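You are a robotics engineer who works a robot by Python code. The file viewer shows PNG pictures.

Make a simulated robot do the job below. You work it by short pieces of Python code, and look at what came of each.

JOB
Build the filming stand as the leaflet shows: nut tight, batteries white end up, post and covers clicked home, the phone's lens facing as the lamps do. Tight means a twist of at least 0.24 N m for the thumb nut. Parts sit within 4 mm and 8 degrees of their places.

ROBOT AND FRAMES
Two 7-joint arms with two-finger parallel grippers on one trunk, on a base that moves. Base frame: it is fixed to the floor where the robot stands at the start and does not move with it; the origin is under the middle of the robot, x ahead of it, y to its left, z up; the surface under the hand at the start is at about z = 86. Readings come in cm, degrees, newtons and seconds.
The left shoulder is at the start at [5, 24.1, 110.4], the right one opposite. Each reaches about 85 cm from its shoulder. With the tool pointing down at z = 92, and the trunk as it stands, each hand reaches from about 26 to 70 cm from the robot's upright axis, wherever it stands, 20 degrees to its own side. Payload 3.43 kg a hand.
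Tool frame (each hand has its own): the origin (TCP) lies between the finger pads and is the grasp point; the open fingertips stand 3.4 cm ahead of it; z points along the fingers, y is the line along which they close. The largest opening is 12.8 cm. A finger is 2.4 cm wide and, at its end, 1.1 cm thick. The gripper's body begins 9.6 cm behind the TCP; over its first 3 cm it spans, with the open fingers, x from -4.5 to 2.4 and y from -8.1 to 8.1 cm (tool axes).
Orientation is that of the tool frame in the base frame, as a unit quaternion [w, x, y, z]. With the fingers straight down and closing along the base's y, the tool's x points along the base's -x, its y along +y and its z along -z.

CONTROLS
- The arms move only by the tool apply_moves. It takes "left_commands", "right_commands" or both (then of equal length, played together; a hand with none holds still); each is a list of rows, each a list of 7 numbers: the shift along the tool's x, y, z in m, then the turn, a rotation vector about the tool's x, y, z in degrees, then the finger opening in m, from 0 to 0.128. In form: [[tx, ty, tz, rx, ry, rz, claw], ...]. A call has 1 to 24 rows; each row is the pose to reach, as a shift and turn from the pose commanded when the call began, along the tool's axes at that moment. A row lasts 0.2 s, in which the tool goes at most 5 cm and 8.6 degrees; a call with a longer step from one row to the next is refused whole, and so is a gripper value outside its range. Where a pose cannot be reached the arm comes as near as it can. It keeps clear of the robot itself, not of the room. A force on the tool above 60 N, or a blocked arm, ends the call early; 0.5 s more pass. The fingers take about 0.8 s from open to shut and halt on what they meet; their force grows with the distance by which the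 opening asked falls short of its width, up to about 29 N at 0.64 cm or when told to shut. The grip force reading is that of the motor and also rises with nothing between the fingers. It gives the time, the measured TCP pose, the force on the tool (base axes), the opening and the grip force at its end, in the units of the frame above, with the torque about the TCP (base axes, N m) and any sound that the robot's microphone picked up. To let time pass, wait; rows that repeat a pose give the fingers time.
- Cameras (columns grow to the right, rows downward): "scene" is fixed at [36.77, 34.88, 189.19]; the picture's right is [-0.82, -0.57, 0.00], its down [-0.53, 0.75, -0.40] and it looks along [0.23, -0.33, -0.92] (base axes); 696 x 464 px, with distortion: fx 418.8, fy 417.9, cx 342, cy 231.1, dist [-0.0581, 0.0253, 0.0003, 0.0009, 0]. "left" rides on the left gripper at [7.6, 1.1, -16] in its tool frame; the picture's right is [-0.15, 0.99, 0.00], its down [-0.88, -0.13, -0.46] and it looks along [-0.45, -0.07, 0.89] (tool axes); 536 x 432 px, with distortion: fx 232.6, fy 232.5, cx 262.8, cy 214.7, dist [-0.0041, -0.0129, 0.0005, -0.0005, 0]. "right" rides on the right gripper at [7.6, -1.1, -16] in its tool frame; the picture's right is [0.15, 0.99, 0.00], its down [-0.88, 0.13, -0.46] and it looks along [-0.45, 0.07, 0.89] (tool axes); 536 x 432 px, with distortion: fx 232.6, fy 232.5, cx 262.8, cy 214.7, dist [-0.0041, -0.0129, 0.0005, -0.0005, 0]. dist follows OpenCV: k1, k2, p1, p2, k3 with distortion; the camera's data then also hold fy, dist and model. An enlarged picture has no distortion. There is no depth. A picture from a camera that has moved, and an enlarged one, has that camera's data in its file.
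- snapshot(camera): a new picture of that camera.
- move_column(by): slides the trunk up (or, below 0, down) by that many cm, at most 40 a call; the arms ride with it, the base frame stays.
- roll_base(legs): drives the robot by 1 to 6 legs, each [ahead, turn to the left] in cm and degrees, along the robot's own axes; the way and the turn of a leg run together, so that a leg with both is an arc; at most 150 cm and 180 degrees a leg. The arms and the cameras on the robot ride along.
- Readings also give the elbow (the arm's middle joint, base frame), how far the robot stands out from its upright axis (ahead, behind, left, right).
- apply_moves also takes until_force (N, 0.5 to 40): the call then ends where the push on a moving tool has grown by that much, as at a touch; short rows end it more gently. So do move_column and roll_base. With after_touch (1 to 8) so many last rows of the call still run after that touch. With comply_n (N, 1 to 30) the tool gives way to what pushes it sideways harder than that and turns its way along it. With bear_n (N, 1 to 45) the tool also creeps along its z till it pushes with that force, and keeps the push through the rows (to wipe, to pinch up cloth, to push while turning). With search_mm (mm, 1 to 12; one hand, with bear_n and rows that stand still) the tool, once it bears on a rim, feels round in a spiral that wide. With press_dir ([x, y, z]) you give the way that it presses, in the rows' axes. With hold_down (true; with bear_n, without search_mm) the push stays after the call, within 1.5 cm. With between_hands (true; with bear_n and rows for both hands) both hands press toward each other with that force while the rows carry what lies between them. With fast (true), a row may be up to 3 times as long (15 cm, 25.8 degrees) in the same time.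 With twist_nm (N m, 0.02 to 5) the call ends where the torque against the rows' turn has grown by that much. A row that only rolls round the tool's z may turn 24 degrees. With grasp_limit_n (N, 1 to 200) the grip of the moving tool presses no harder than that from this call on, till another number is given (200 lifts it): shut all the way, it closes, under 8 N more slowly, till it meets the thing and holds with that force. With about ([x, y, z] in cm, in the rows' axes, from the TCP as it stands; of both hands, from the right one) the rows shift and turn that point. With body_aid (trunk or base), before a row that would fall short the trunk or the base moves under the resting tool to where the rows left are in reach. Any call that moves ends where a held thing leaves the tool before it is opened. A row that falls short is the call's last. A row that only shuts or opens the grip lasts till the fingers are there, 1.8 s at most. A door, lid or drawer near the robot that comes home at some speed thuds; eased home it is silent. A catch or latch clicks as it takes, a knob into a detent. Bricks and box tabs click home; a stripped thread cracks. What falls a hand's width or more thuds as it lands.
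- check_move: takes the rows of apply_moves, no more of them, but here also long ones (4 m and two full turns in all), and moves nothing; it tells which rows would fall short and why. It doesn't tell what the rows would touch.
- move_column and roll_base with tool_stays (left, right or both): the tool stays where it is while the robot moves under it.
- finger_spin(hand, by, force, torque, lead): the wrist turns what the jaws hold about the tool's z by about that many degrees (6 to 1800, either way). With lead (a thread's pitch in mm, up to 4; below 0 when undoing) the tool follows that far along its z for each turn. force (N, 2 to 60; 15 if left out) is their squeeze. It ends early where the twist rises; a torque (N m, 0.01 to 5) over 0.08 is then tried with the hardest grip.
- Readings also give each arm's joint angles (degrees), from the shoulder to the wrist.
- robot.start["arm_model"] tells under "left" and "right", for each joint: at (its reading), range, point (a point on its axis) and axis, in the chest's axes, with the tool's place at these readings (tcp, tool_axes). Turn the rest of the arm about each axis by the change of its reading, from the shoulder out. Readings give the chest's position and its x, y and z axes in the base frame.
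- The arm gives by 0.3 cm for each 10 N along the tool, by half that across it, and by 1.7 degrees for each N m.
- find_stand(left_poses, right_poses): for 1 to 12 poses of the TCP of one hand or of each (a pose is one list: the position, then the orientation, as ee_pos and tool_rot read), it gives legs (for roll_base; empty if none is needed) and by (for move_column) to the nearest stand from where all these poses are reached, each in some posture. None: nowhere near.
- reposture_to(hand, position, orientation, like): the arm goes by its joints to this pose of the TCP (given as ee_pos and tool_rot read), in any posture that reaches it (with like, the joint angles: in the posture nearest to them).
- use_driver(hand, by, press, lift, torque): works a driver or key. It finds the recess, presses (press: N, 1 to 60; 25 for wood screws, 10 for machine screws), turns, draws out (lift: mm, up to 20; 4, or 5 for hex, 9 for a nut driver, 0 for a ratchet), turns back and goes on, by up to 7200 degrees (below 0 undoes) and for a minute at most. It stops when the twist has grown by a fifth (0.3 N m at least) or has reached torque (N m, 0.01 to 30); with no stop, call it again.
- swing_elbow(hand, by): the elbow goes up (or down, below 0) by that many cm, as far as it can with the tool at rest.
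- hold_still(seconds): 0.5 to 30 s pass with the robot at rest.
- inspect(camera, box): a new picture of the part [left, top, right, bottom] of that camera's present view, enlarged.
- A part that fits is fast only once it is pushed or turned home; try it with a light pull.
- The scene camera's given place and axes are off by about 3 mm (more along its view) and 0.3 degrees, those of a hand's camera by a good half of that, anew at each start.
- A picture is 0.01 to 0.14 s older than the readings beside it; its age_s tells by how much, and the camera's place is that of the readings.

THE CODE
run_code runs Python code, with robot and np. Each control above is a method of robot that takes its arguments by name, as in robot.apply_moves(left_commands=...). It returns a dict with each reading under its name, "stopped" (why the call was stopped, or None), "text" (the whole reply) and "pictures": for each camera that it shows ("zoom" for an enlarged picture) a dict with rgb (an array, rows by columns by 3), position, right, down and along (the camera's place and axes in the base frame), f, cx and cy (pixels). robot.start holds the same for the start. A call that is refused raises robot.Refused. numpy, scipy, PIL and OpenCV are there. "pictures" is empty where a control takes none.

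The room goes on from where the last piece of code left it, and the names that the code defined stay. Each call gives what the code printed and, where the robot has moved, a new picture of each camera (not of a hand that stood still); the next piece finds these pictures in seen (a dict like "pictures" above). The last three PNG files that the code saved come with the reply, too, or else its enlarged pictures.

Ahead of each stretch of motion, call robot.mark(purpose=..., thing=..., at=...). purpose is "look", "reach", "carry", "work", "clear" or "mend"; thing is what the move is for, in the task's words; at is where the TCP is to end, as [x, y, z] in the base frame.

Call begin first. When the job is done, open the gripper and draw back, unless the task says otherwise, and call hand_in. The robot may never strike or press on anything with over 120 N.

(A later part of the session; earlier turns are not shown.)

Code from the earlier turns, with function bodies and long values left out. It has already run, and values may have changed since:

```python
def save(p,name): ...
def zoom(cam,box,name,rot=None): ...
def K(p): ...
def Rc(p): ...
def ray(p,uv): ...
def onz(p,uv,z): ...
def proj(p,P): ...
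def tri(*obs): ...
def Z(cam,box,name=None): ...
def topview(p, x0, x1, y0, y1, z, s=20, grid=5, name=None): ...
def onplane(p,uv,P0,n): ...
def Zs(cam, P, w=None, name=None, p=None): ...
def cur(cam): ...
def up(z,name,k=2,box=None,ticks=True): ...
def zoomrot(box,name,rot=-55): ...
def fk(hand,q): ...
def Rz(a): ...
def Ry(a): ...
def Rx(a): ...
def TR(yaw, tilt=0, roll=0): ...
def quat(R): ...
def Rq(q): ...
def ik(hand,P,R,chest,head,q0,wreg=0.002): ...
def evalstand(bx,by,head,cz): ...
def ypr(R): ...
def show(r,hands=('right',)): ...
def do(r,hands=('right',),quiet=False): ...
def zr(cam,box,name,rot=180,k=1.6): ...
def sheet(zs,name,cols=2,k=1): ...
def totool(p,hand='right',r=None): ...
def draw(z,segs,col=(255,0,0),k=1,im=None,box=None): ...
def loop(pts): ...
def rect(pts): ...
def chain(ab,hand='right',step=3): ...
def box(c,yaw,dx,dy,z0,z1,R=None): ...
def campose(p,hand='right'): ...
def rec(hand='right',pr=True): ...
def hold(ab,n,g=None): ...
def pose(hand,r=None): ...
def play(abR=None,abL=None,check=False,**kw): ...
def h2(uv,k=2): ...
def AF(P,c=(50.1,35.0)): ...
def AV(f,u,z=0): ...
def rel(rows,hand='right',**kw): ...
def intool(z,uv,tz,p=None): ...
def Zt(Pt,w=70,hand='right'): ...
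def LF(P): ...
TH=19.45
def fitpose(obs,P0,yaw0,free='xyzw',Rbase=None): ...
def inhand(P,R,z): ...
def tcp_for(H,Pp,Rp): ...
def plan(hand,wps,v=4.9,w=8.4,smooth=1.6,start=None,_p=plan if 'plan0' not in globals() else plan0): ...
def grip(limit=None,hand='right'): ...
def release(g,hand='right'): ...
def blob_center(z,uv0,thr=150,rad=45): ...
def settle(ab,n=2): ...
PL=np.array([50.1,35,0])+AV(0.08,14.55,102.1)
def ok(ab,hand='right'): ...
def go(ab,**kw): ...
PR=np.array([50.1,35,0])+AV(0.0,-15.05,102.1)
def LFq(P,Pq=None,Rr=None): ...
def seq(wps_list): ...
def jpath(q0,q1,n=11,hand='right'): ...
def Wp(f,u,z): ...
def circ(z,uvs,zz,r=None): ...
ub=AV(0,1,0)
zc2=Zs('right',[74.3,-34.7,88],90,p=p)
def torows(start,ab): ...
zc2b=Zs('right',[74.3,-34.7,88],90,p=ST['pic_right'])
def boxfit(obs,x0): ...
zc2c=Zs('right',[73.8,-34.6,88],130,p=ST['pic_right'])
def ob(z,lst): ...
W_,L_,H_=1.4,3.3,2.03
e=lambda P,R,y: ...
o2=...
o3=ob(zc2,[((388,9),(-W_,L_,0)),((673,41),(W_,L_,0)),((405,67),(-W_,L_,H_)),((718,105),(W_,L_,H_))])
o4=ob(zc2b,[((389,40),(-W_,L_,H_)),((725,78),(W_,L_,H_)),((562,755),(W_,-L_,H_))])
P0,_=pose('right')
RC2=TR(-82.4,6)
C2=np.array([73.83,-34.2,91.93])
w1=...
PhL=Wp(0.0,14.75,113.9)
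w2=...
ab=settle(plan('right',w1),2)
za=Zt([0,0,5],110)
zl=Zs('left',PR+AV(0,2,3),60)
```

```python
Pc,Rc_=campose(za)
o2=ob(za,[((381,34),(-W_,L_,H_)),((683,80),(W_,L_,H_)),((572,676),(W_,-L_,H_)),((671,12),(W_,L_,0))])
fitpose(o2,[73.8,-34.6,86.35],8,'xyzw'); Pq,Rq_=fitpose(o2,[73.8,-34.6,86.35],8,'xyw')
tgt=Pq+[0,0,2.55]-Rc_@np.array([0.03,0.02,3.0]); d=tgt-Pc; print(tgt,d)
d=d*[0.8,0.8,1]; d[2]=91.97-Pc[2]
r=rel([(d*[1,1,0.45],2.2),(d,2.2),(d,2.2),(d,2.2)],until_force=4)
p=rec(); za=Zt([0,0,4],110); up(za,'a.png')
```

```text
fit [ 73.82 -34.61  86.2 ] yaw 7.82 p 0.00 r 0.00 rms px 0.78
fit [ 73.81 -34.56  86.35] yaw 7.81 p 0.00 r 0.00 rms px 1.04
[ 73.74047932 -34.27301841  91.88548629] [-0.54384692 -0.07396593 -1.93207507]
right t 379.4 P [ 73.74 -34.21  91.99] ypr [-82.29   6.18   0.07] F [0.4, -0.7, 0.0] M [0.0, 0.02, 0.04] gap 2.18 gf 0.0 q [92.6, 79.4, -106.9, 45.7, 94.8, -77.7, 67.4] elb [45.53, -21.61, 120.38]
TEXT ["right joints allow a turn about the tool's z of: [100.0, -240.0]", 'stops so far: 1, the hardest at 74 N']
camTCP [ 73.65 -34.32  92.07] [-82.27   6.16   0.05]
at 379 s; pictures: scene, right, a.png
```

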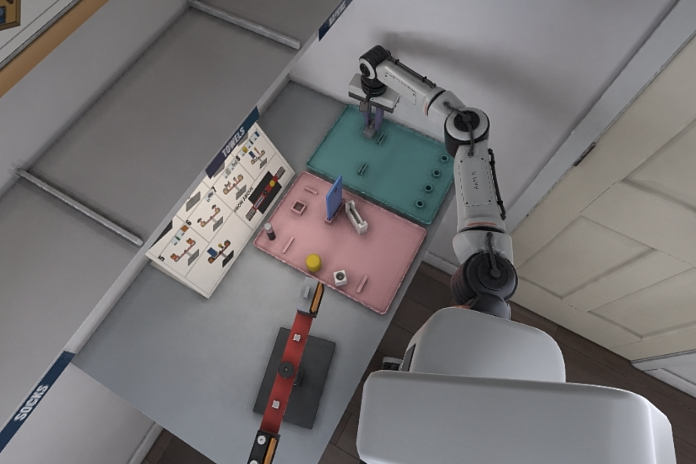

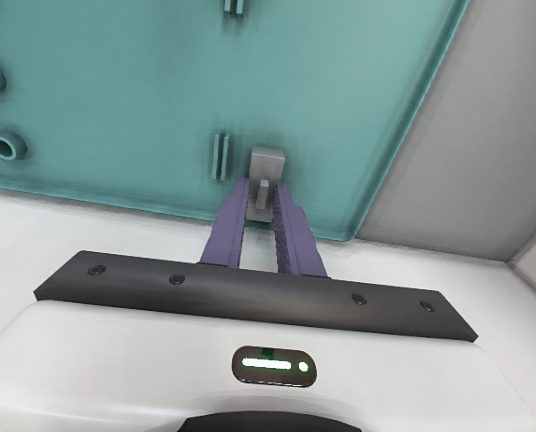

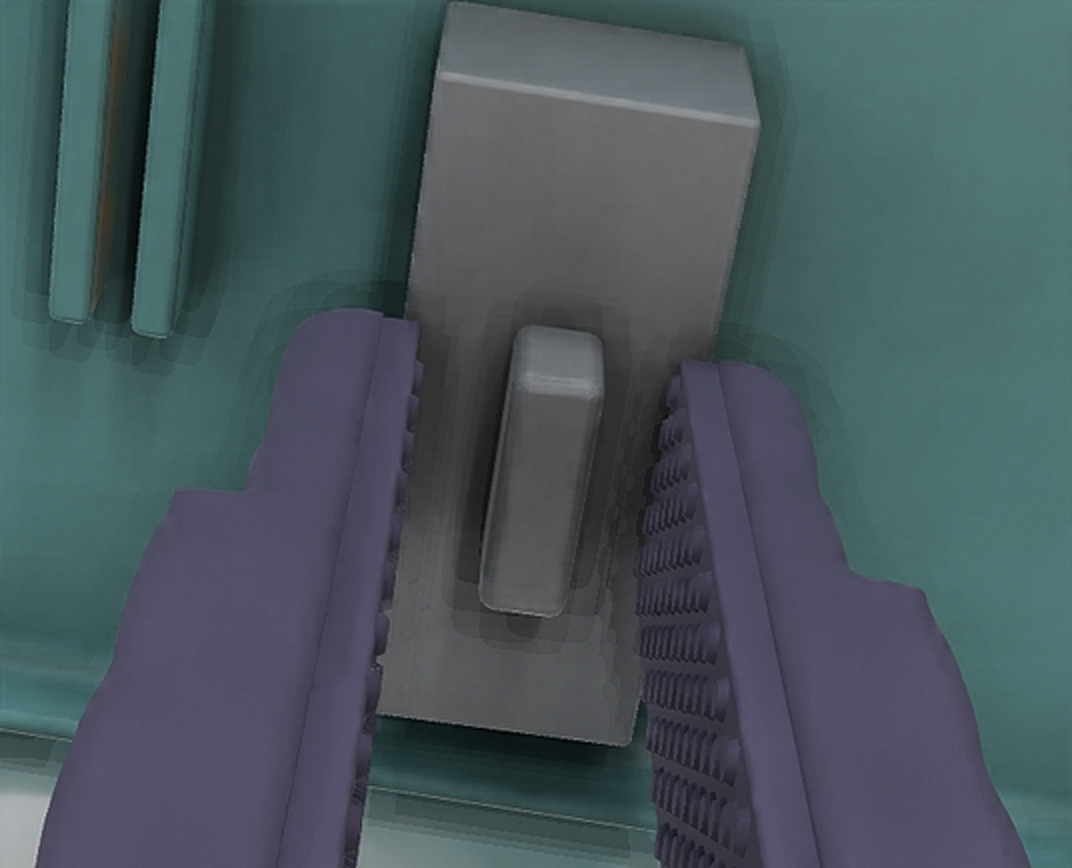

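```python
r=grip(20)
assert 0.55<r['right_finger_gap']<0.9
P0,_=pose('right')
PhL=Wp(-0.02,14.48,114.05)
w2=[dict(P=P0+[0,0,2.5],v=2),dict(P=[68,-27,98.5],R=TR(-68,6.15)),dict(P=[59,-15,101],R=TR(-38,6.15)),dict(P=[55,-1,104],R=TR(-8,6.15)),dict(P=Wp(-6,-24,116),R=TR(28,6.15)),dict(P=Wp(-1.5,0,116),R=TR(78,6.15)),dict(P=PhL+[0,0,1.3],R=TR(TH+90,6.15)),dict(P=PhL+[0,0,0.5],v=1.2),dict(P=PhL,v=0.5)]
ab=settle(plan('right',w2),2)
print(len(ab),[tuple(AF(a[0]).round(1).tolist()) for a in ab])
robot.mark(purpose='carry',thing='cover',at=PhL.tolist())
r=go(ab)
p=rec()
zB=Zt([1.0,0,6],110); up(zB,'a.png')
zl=Zs('left',PL+AV(0,2,5.5),90); up(zl,'b.png')
```

```text
right t 381.4 P [ 73.75 -34.2   92.01] ypr [-82.29   6.18   0.07] F [-0.4, -0.2, -0.8] M [0.03, -0.03, -0.02] gap 0.71 gf 16.1 q [92.6, 79.4, -106.8, 45.8, 94.7, -77.7, 67.5] elb [45.53, -21.61, 120.38]
TEXT ["right joints allow a turn about the tool's z of: [100.0, -240.0]", 'stops so far: 1, the hardest at 74 N']
30 [(-0.7, -73.1, 92.6), (-1.0, -72.4, 94.4), (-2.1, -69.2, 96.3), (-3.5, -65.1, 98.0), (-4.8, -61.0, 99.1), (-6.1, -57.1, 99.8), (-7.3, -53.1, 100.5), (-8.0, -49.1, 101.2), (-8.0, -45.1, 102.0), (-7.7, -41.1, 102.9), (-7.4, -37.2, 103.8), (-7.2, -33.9, 105.8), (-6.8, -31.2, 108.5), (-6.5, -28.5, 111.3), (-6.2, -25.9, 114.0), (-5.7, -22.7, 115.7), (-5.0, -18.8, 116.0), (-4.3, -14.8, 116.0), (-3.5, -10.8, 116.0), (-2.8, -6.9, 116.0), (-2.0, -2.9, 116.0), (-1.4, 1.0, 115.9), (-1.0, 4.9, 115.8), (-0.6, 8.7, 115.6), (-0.2, 12.4, 115.4), (-0.0, 14.3, 114.8), (-0.0, 14.5, 114.2), (-0.0, 14.5, 114.0), (-0.0, 14.5, 114.0), (-0.0, 14.5, 114.0)]
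right t 387.9 P [ 45.11  48.31 114.1 ] ypr [109.41   6.24  -0.08] F [0.1, 0.3, 0.2] M [-0.02, -0.01, 0.01] gap 0.71 gf 17.2 q [110.9, -4.4, -80.1, 83.8, 109.9, -93.6, 1.0] elb [54.05, 17.62, 131.75]
TEXT ["right joints allow a turn about the tool's z of: [200.0, -170.0]", 'stops so far: 1, the hardest at 74 N']
camTCP [ 44.92  48.5  114.01] [109.51   6.41  -0.05]
at 388 s; pictures: scene, right, a.png, b.png
```

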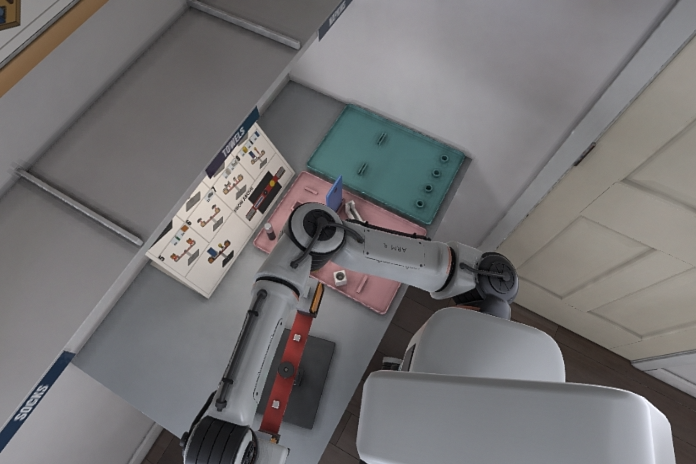

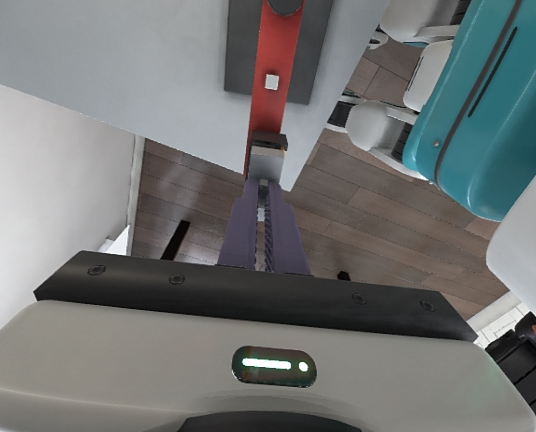

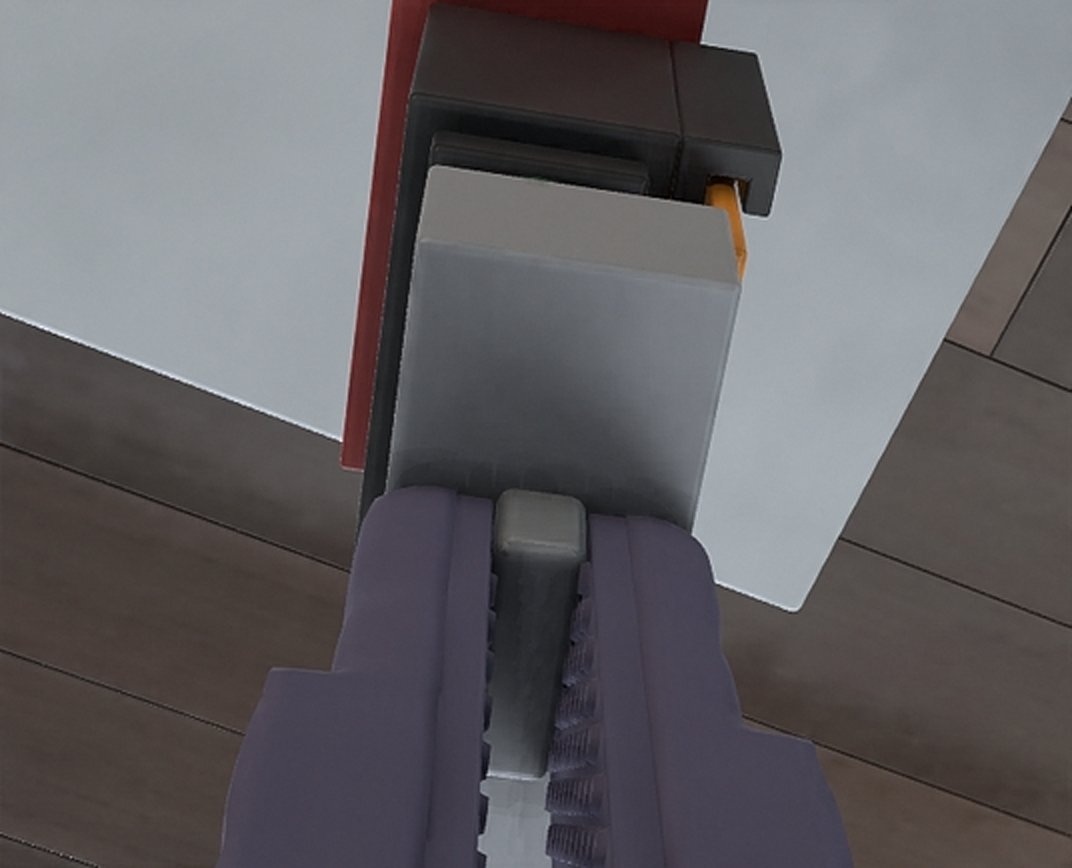

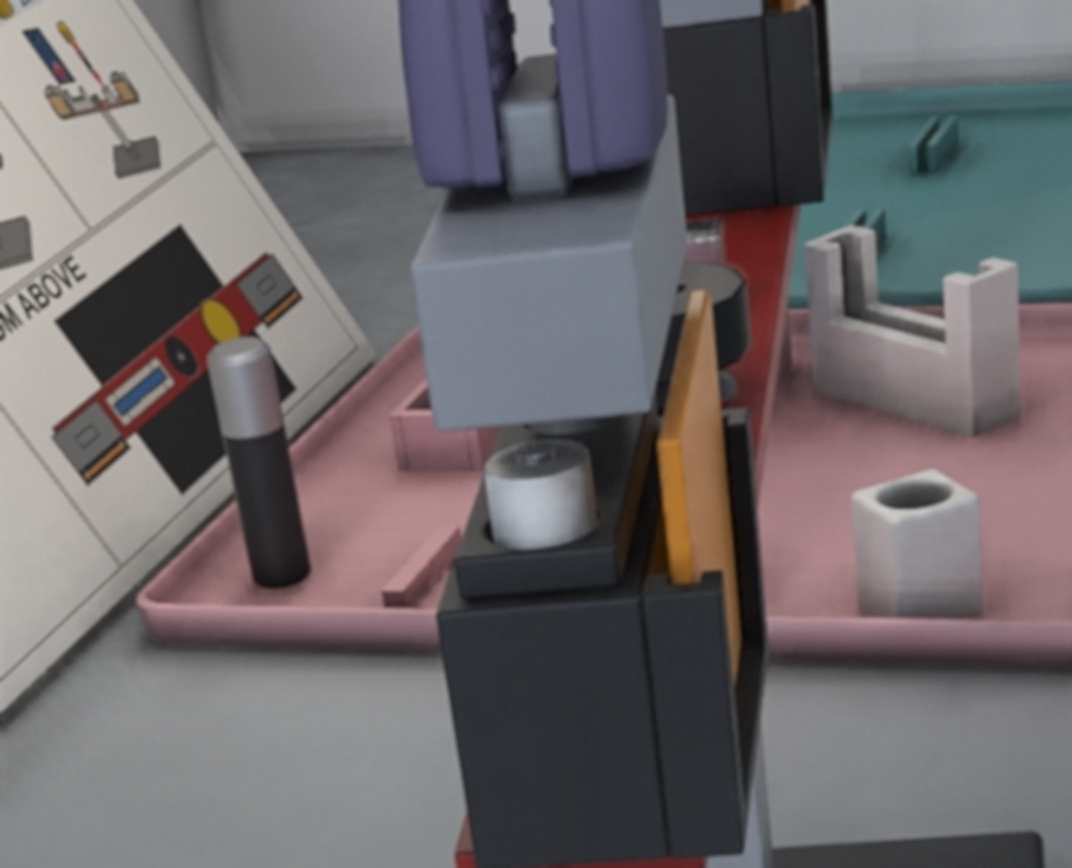

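```python
Pc,Rc_=campose(zB)
cv_r=ob(zB,[((428,165),(W_,-L_,0)),((726,209),(-W_,-L_,0)),((418,237),(W_,-L_,H_)),((741,286),(-W_,-L_,H_))])
lp_r=ob(zB,[((412,93),(1.4,-3.3,3.7)),((682,137),(-1.4,-3.3,3.7)),((783,153),(-2.43,-3.3,3.7)),((429,5),(1.4,-3.3,0)),((670,41),(-1.4,-3.3,0)),((756,55),(-2.43,-3.3,0))])
un=Wp(0,18.05,0); q={}
for n,u in dict(cbl=(435,428),cbr=(644,411),ctl=(413,266),ctr=(629,243),ll=(440,614),lr=(643,594)).items(): q[n]=AF(onplane(zl,h2(u),un,ub)); print(n,q[n])
dz=(q['cbl'][2]+q['cbr'][2]-q['ll'][2]-q['lr'][2])/2; df=(q['cbl'][0]+q['cbr'][0]-q['ll'][0]-q['lr'][0])/2; print('dz',dz,'df',df)
un=Wp(0,11.45,0)
for n,u in dict(cfar_t=(673,95),cfar_b=(686,245),rail_far=(745,408)).items(): print(n,AF(onplane(zl,h2(u),un,ub)))
zc_=Pc[2]-5.75
a,Ra=fitpose(cv_r,[45,48.7,zc_],TH,'xyw'); b,Rb=fitpose(lp_r,[45,48.7,zc_-dz-3.7],TH,'xyw'); print('right cam, -u end', e(a,Ra,-3.3),e(b,Rb,-3.3))
a,Ra=fitpose(cv_r,[45,48.7,zc_],TH,'xyzw'); b,Rb=fitpose(lp_r,[45,48.7,zc_-dz-3.7],TH,'xyzw'); print('right cam, -u end', e(a,Ra,-3.3),e(b,Rb,-3.3))
```

```text
cbl [  1.09  18.05 108.37]
cbr [ -1.59  18.05 108.34]
ctl [  1.06  18.05 110.37]
ctr [ -1.62  18.05 110.38]
ll [  1.4   18.05 105.9 ]
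lr [ -1.33  18.05 105.95]
dz 2.4299999999999997 df -0.2849999999999999
cfar_t [ -1.65  11.45 110.33]
cfar_b [ -1.64  11.45 108.31]
rail_far [ -2.3   11.45 105.89]
fit [ 44.81  48.8  108.26] yaw 19.51 p 0.00 r 0.00 rms px 0.61
fit [ 45.1   48.98 102.13] yaw 19.33 p 0.00 r 0.00 rms px 0.67
right cam, -u end [ -0.39  11.48 108.26] [ -0.06  11.54 102.13]
fit [ 44.8   48.83 108.16] yaw 19.52 p 0.00 r 0.00 rms px 0.54
fit [ 45.1   48.98 102.12] yaw 19.33 p 0.00 r 0.00 rms px 0.66
right cam, -u end [ -0.39  11.51 108.16] [ -0.06  11.55 102.12]
at 388 s; pictures: none, as the robot has not moved
```

```python
d=AV(0.2,0.0,0)
r=rel([(d+[0,0,-k],0) for k in (0.1,0.5,1.0,1.5,1.5,1.5)],until_force=3)
p=rec()
zB=Zt([1.0,0,6],110); up(zB,'a.png')
zl=Zs('left',PL+AV(0,2,5),70); up(zl,'b.png')
```

```text
right t 389.3 P [ 45.23  48.69 112.58] ypr [109.4    6.17   0.01] F [0.2, 0.2, -0.6] M [0.0, 0.03, -0.01] gap 0.71 gf 16.3 q [109.3, -4.6, -81.2, 84.4, 108.5, -92.3, 1.1] elb [54.39, 17.91, 130.69]
TEXT ["right joints allow a turn about the tool's z of: [200.0, -170.0]", 'stops so far: 1, the hardest at 74 N']
camTCP [ 45.2   48.86 112.52] [109.5    6.38  -0.09]
at 389 s; pictures: scene, right, a.png, b.png
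```

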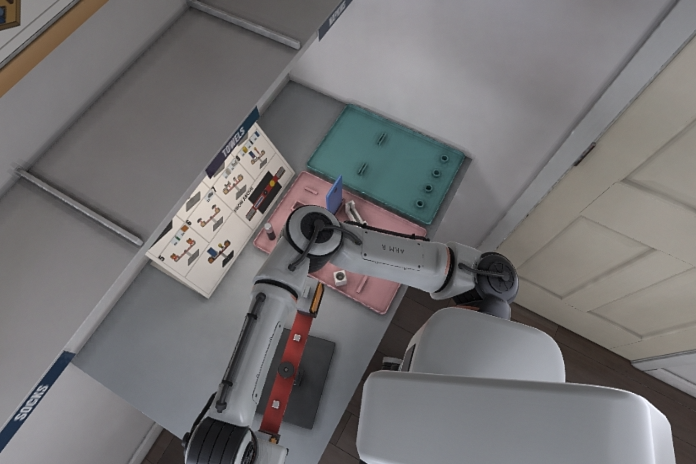

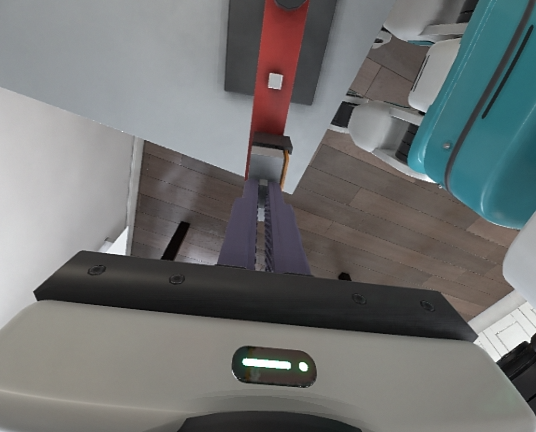

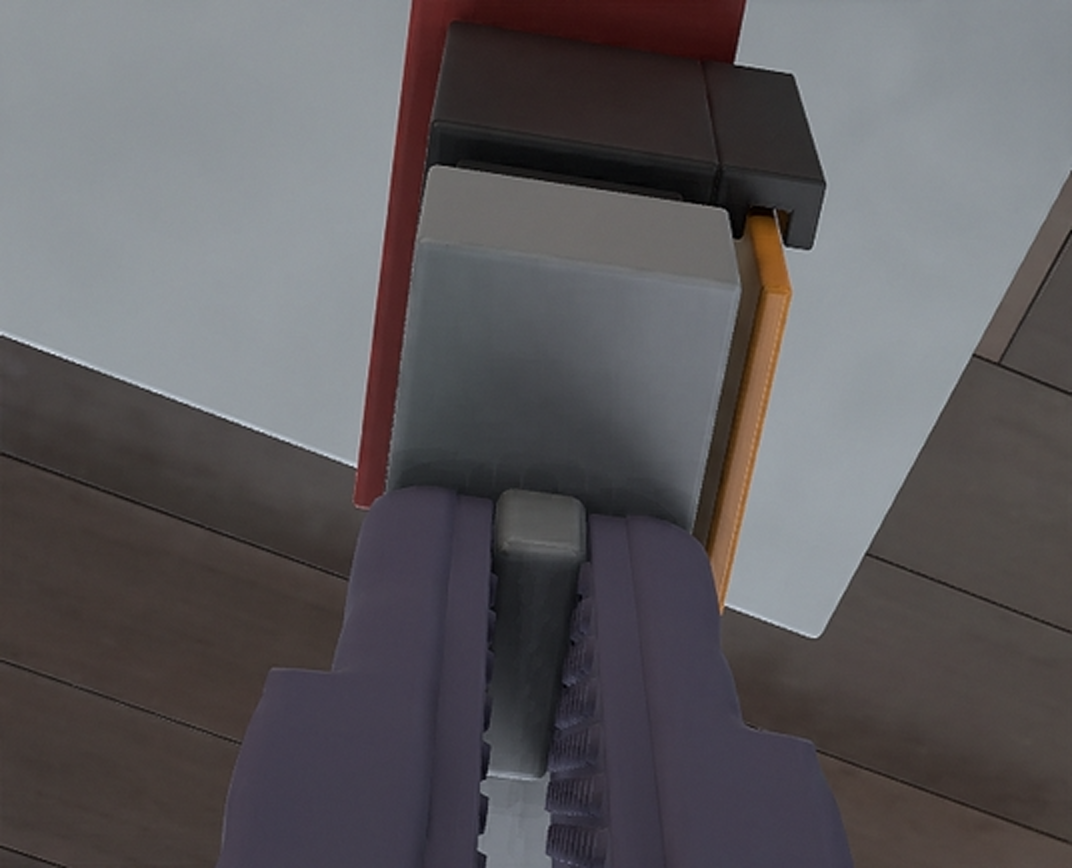

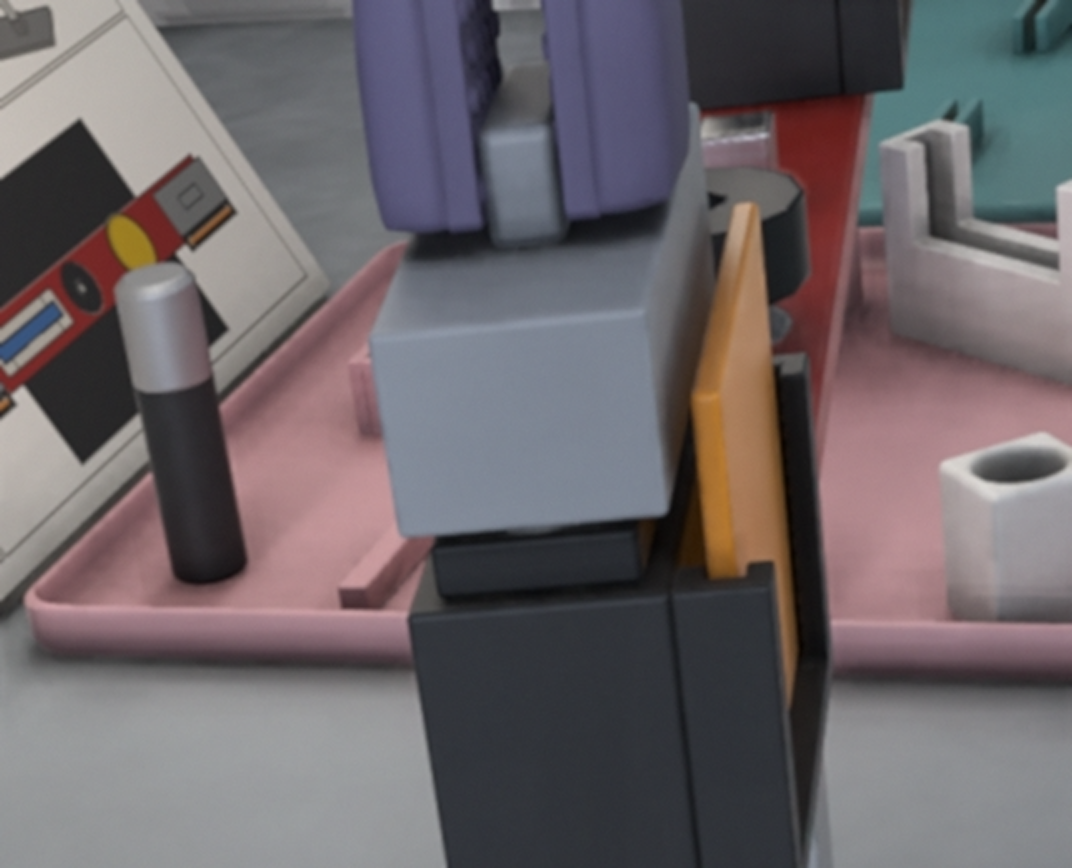

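```python
Pc,Rc_=campose(zB)
cv_r=ob(zB,[((428,165),(W_,-L_,0)),((726,209),(-W_,-L_,0)),((418,237),(W_,-L_,H_)),((741,286),(-W_,-L_,H_))])
lp_r=ob(zB,[((432,121),(1.4,-3.3,3.7)),((720,167),(-1.4,-3.3,3.7)),((827,184),(-2.43,-3.3,3.7)),((449,23),(1.4,-3.3,0)),((703,61),(-1.4,-3.3,0)),((793,74),(-2.43,-3.3,0))])
un=Wp(0,18.05,0); q={}
for n,u in dict(cbl=(399,538),cbr=(668,516),ll=(409,620),lr=(671,595)).items(): q[n]=AF(onplane(zl,h2(u),un,ub)); print(n,q[n])
dz=(q['cbl'][2]+q['cbr'][2]-q['ll'][2]-q['lr'][2])/2; df=(q['cbl'][0]+q['cbr'][0]-q['ll'][0]-q['lr'][0])/2; print('dz',dz,'df',df)
zc_=Pc[2]-5.8
a,Ra=fitpose(cv_r,[45,48.7,zc_],TH,'xyw'); b,Rb=fitpose(lp_r,[45,48.7,zc_-dz-3.7],TH,'xyw'); print('right cam, -u end', e(a,Ra,-3.3),e(b,Rb,-3.3))
a,Ra=fitpose(cv_r,[45,48.7,zc_],TH,'xyzw'); b,Rb=fitpose(lp_r,[45,48.7,zc_-dz-3.7],TH,'xyzw'); print('right cam, -u end', e(a,Ra,-3.3),e(b,Rb,-3.3))
```

```text
cbl [  1.41  18.05 106.76]
cbr [ -1.37  18.05 106.75]
ll [  1.44  18.05 105.88]
lr [ -1.31  18.05 105.92]
dz 0.8549999999999969 df -0.04500000000000004
fit [ 45.09  49.18 106.72] yaw 19.51 p 0.00 r 0.00 rms px 0.58
fit [ 45.2   49.06 102.16] yaw 19.45 p 0.00 r 0.00 rms px 0.91
right cam, -u end [  0.    11.74 106.72] [  0.06  11.59 102.16]
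fit [ 45.08  49.2  106.67] yaw 19.51 p 0.00 r 0.00 rms px 0.56
fit [ 45.2   49.05 102.21] yaw 19.45 p 0.00 r 0.00 rms px 0.90
right cam, -u end [ -0.    11.76 106.67] [  0.06  11.58 102.21]
at 389 s; pictures: none, as the robot has not moved
```

```python
d=AV(0.05,-0.16,0)
robot.mark(purpose='carry',thing='cover',at=[45.3,48.65,111.65])
r=rel([(d+[0,0,-k],0) for k in (0.0,0.08,0.22,0.38,0.54,0.7,0.85,1.0,1.12)],until_force=5.5)
p=rec()
zB=Zt([1.0,0,6],110); up(zB,'a.png')
zl=Zs('left',PL+AV(0,2,3.5),100); up(zl,'b.png')
```

```text
right t 391.2 P [ 45.37  48.58 112.2 ] ypr [109.34   6.65  -0.06] F [0.8, 0.2, 0.4] M [0.06, 0.01, -0.02] gap 0.71 gf 16.6 q [108.8, -3.7, -81.2, 85.5, 108.0, -91.9, 1.3] elb [54.79, 17.43, 130.42]
STOPPED stopped in row 7 (right hand): the force on the tool changed by as much as was asked; the commanded pose now lies on the row's line, as far along as the tool got
TEXT ["right joints allow a turn about the tool's z of: [200.0, -170.0]", 'stops so far: 1, the hardest at 74 N', "stopped in row 7 (right hand): the force on the tool changed by as much as was asked; the commanded pose now lies on the row's line, as far along as the tool got"]
camTCP [ 45.33  48.66 112.22] [109.43   6.76  -0.07]
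at 391 s; pictures: scene, right, a.png, b.png
```

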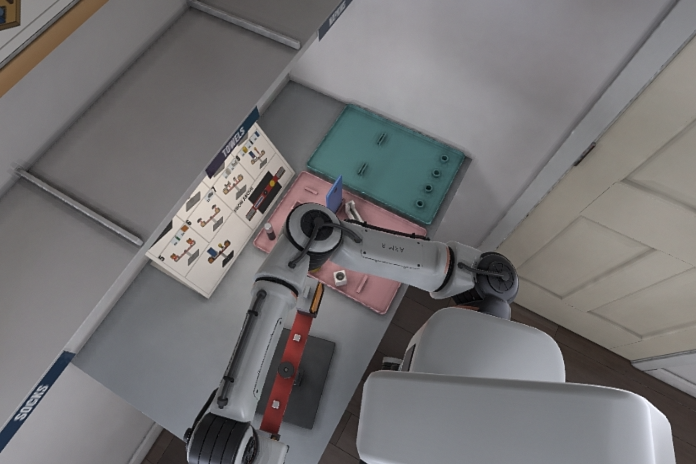

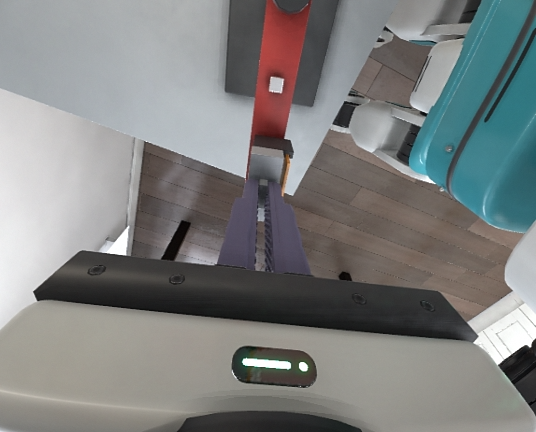

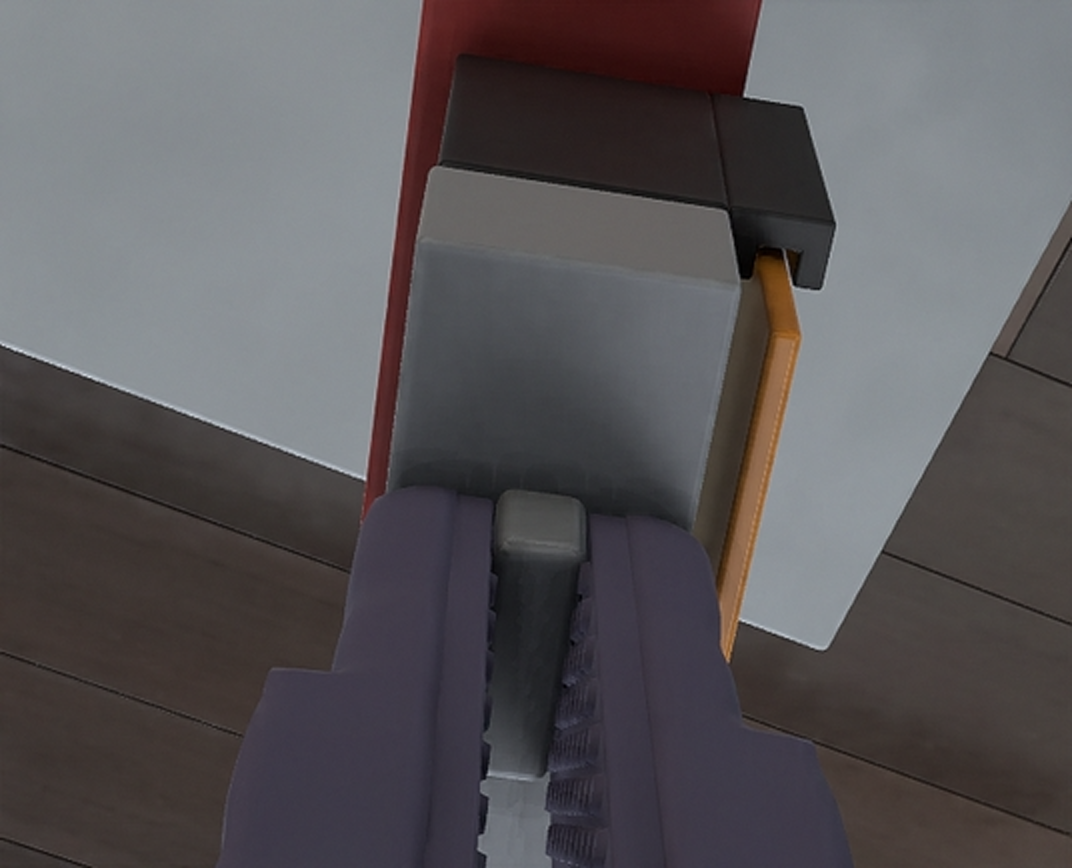

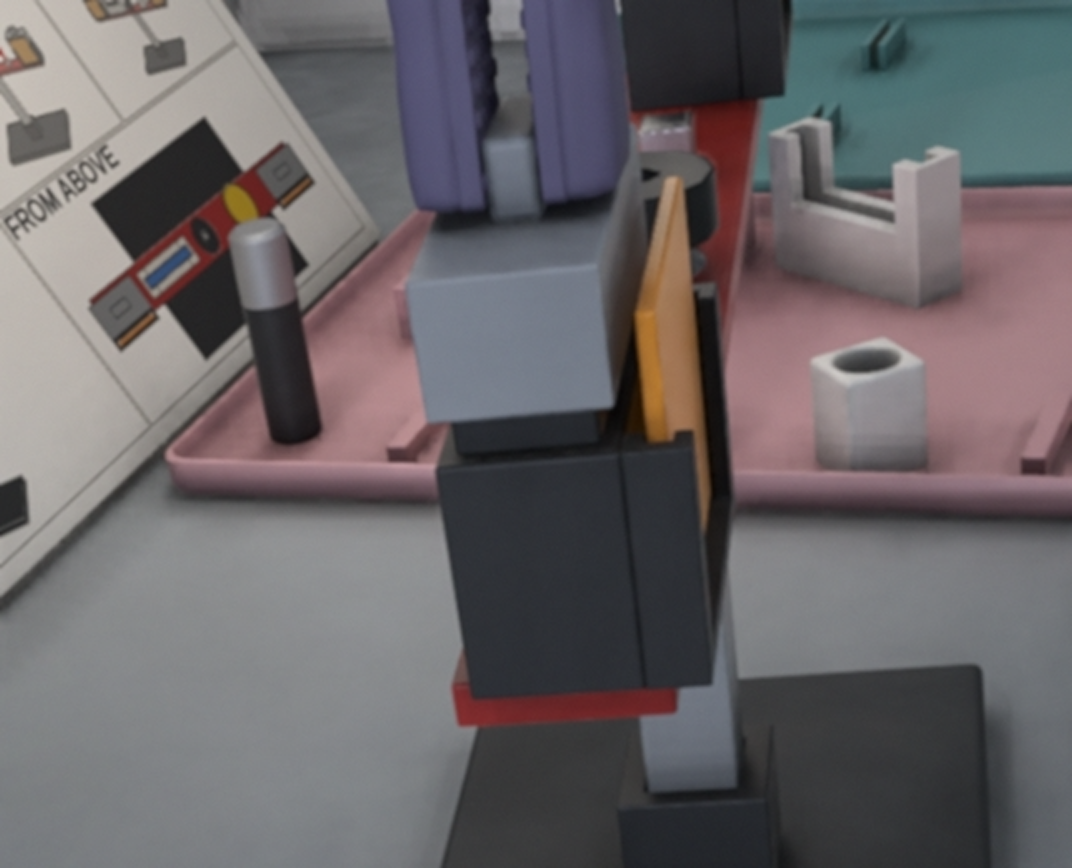

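```python
Pc,Rc_=campose(zB)
cv_r=ob(zB,[((428,165),(W_,-L_,0)),((726,209),(-W_,-L_,0)),((418,237),(W_,-L_,H_)),((741,286),(-W_,-L_,H_))])
lp_r=ob(zB,[((440,160),(1.4,-3.3,3.7)),((729,207),(-1.4,-3.3,3.7)),((837,224),(-2.43,-3.3,3.7)),((458,54),(1.4,-3.3,0)),((712,93),(-1.4,-3.3,0)),((803,107),(-2.43,-3.3,0))])
zl=Zs('left',PL+AV(0,2,5),70); up(zl,'b.png')
zc_=Pc[2]-5.8; dz=0.58
a,Ra=fitpose(cv_r,[45,48.7,zc_],TH,'xyw'); b,Rb=fitpose(lp_r,[45,48.7,zc_-dz-3.7],TH,'xyw'); print('right cam, -u end', e(a,Ra,-3.3),e(b,Rb,-3.3))
a,Ra=fitpose(cv_r,[45,48.7,zc_],TH,'xyzw'); b,Rb=fitpose(lp_r,[45,48.7,zc_-dz-3.7],TH,'xyzw'); print('right cam, -u end', e(a,Ra,-3.3),e(b,Rb,-3.3))
```

```text
fit [ 45.21  49.01 106.42] yaw 19.44 p 0.00 r 0.00 rms px 0.63
fit [ 45.11  49.11 102.14] yaw 19.14 p 0.00 r 0.00 rms px 0.84
right cam, -u end [  0.06  11.53 106.42] [ -0.02  11.66 102.14]
fit [ 45.2   49.03 106.33] yaw 19.44 p 0.00 r 0.00 rms px 0.57
fit [ 45.12  49.09 102.2 ] yaw 19.14 p 0.00 r 0.00 rms px 0.83
right cam, -u end [  0.05  11.56 106.33] [ -0.02  11.65 102.2 ]
at 391 s; pictures: b.png
```

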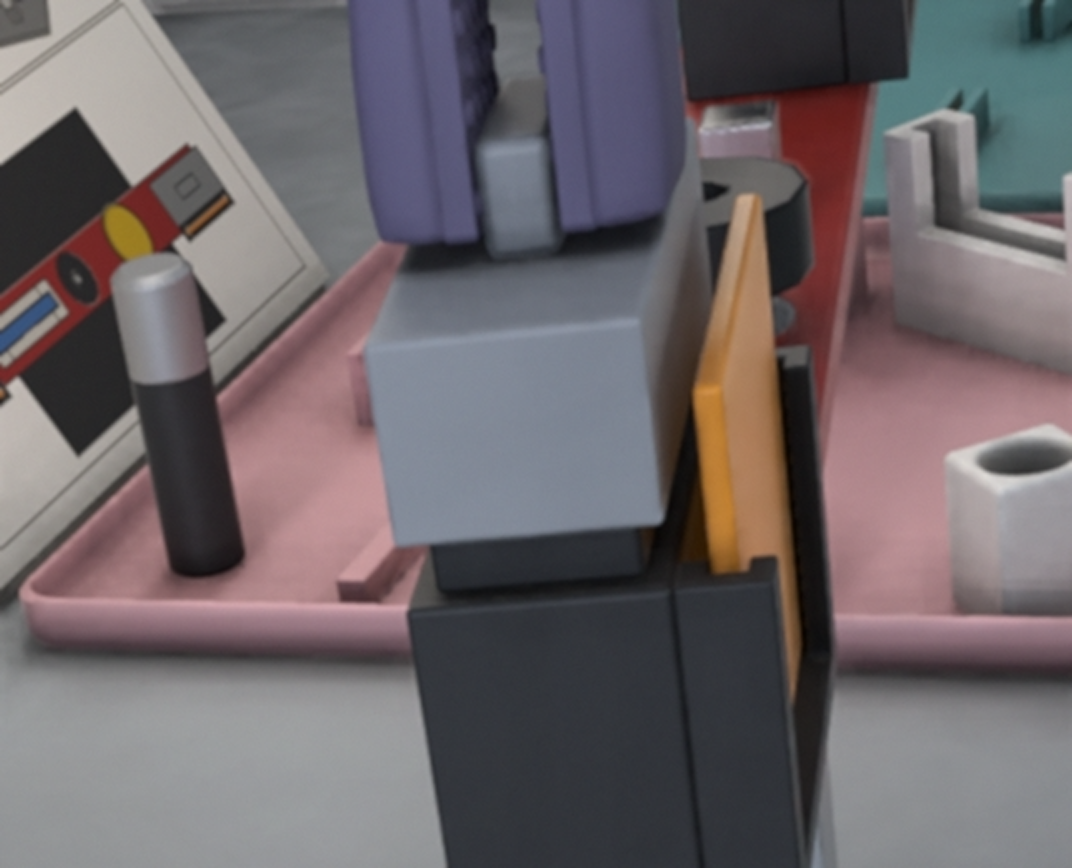

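```python
d=AV(-0.06,0.10,0)
r=rel([(d+[0,0,-k],0) for k in (-0.05,-0.05,0.05,0.2,0.35,0.5,0.62,0.74,0.85)],until_force=5.5)
p=rec()
zB=Zt([1.0,0,6],110); up(zB,'a.png')
zl=Zs('left',PL+AV(0,2,3.5),100); up(zl,'b.png')
```

```text
right t 393.6 P [ 45.33  48.6  111.76] ypr [109.42   6.12  -0.31] F [0.6, -0.2, 0.3] M [-0.06, 0.03, -0.01] gap 0.71 gf 16.4 q [108.4, -4.3, -81.7, 85.3, 107.5, -91.9, 1.6] elb [54.67, 17.85, 130.29]
STOPPED stopped in row 9 (right hand): the force on the tool changed by as much as was asked; the commanded pose now lies on the row's line, as far along as the tool got
TEXT ["right joints allow a turn about the tool's z of: [200.0, -170.0]", 'heard: snap', 'stops so far: 1, the hardest at 74 N', "stopped in row 9 (right hand): the force on the tool changed by as much as was asked; the commanded pose now lies on the row's line, as far along as the tool got"]
camTCP [ 45.3   48.71 111.75] [109.42   6.22  -0.21]
at 394 s; pictures: scene, right, a.png, b.png
```

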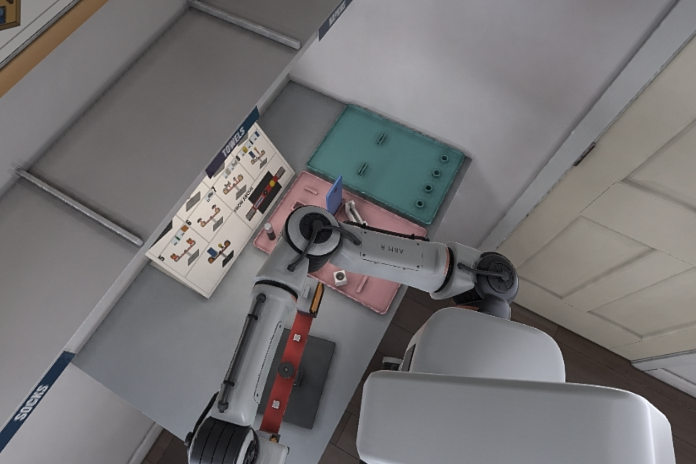

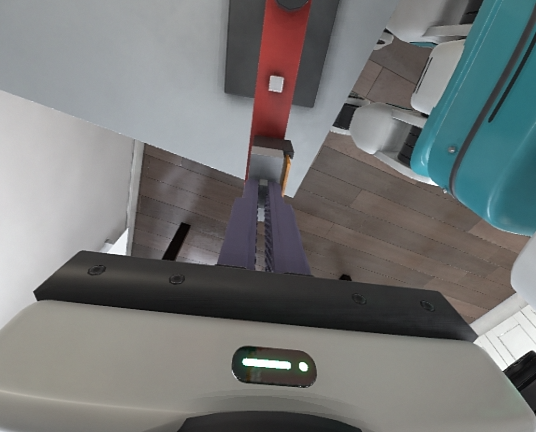

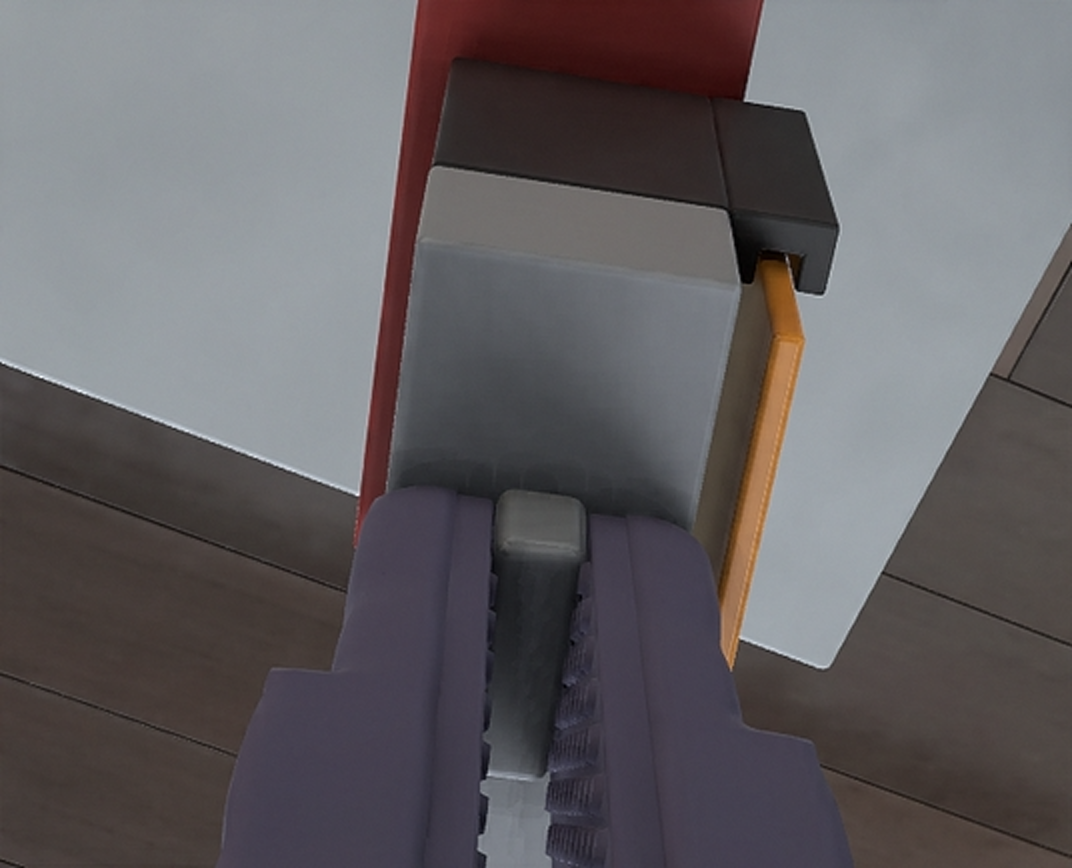

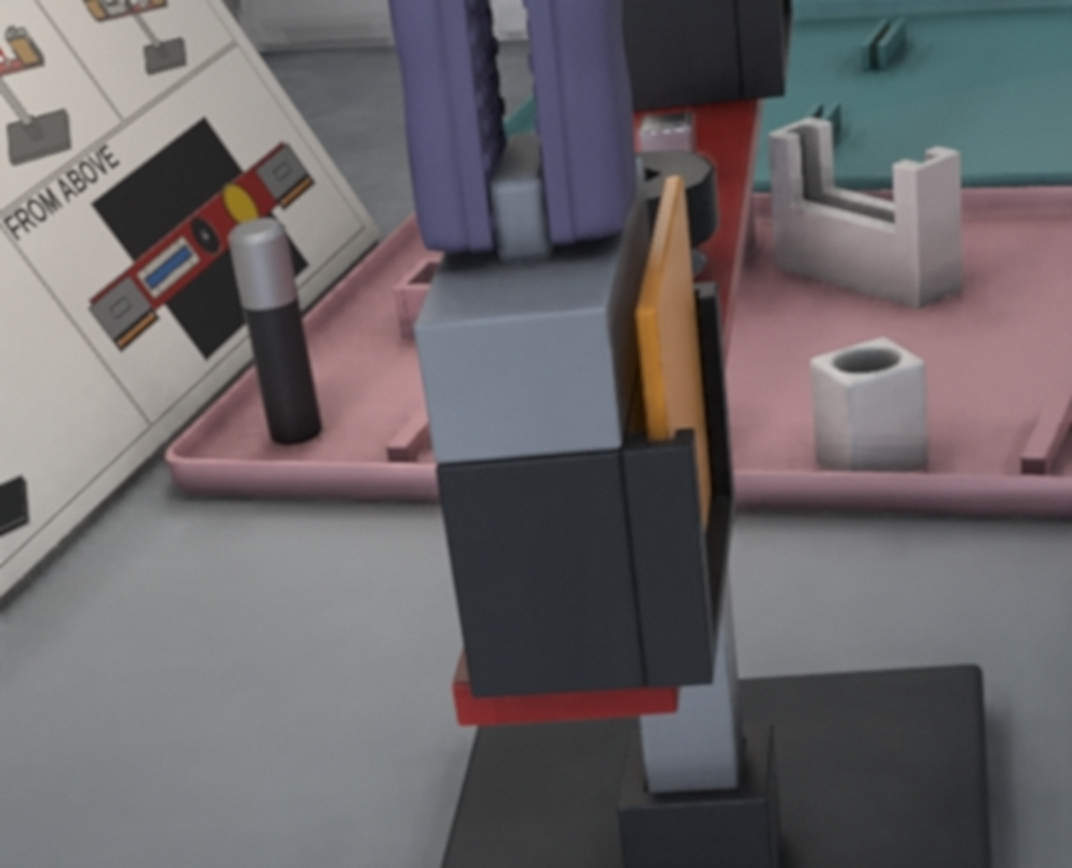

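```python
robot.mark(purpose='work',thing='cover',at=[45.3,48.65,111.75])
r=rel([([0,0,0.12],0),([0,0,0.25],0),([0,0,0.25],0),([0,0,0.25],0)],until_force=4)
z1=Zs('left',PL+AV(0,2,3.5),100); up(z1,'a.png')
r=rel([([0,0,-0.15],0),([0,0,-0.26],0),([0,0,-0.33],0)],until_force=3.5)
zl=Zs('left',PL+AV(0,2,3.5),100); up(zl,'b.png')
```

```text
right t 394.5 P [ 45.27  48.52 111.96] ypr [109.42   6.21  -0.24] F [-0.2, 0.2, -1.3] M [0.0, -0.01, 0.01] gap 0.71 gf 17.0 q [108.6, -4.3, -81.4, 85.2, 107.7, -92.1, 1.5] elb [54.66, 17.81, 130.41]
TEXT ["right joints allow a turn about the tool's z of: [200.0, -170.0]", 'stops so far: 1, the hardest at 74 N']
right t 395.4 P [ 45.28  48.47 111.78] ypr [109.42   6.12  -0.31] F [-0.1, 1.1, 1.9] M [-0.05, -0.01, 0.02] gap 0.71 gf 16.2 q [108.4, -4.2, -81.6, 85.5, 107.4, -91.9, 1.6] elb [54.96, 17.57, 130.22]
TEXT ["right joints allow a turn about the tool's z of: [200.0, -170.0]", 'stops so far: 1, the hardest at 74 N']
at 395 s; pictures: scene, a.png, b.png
```

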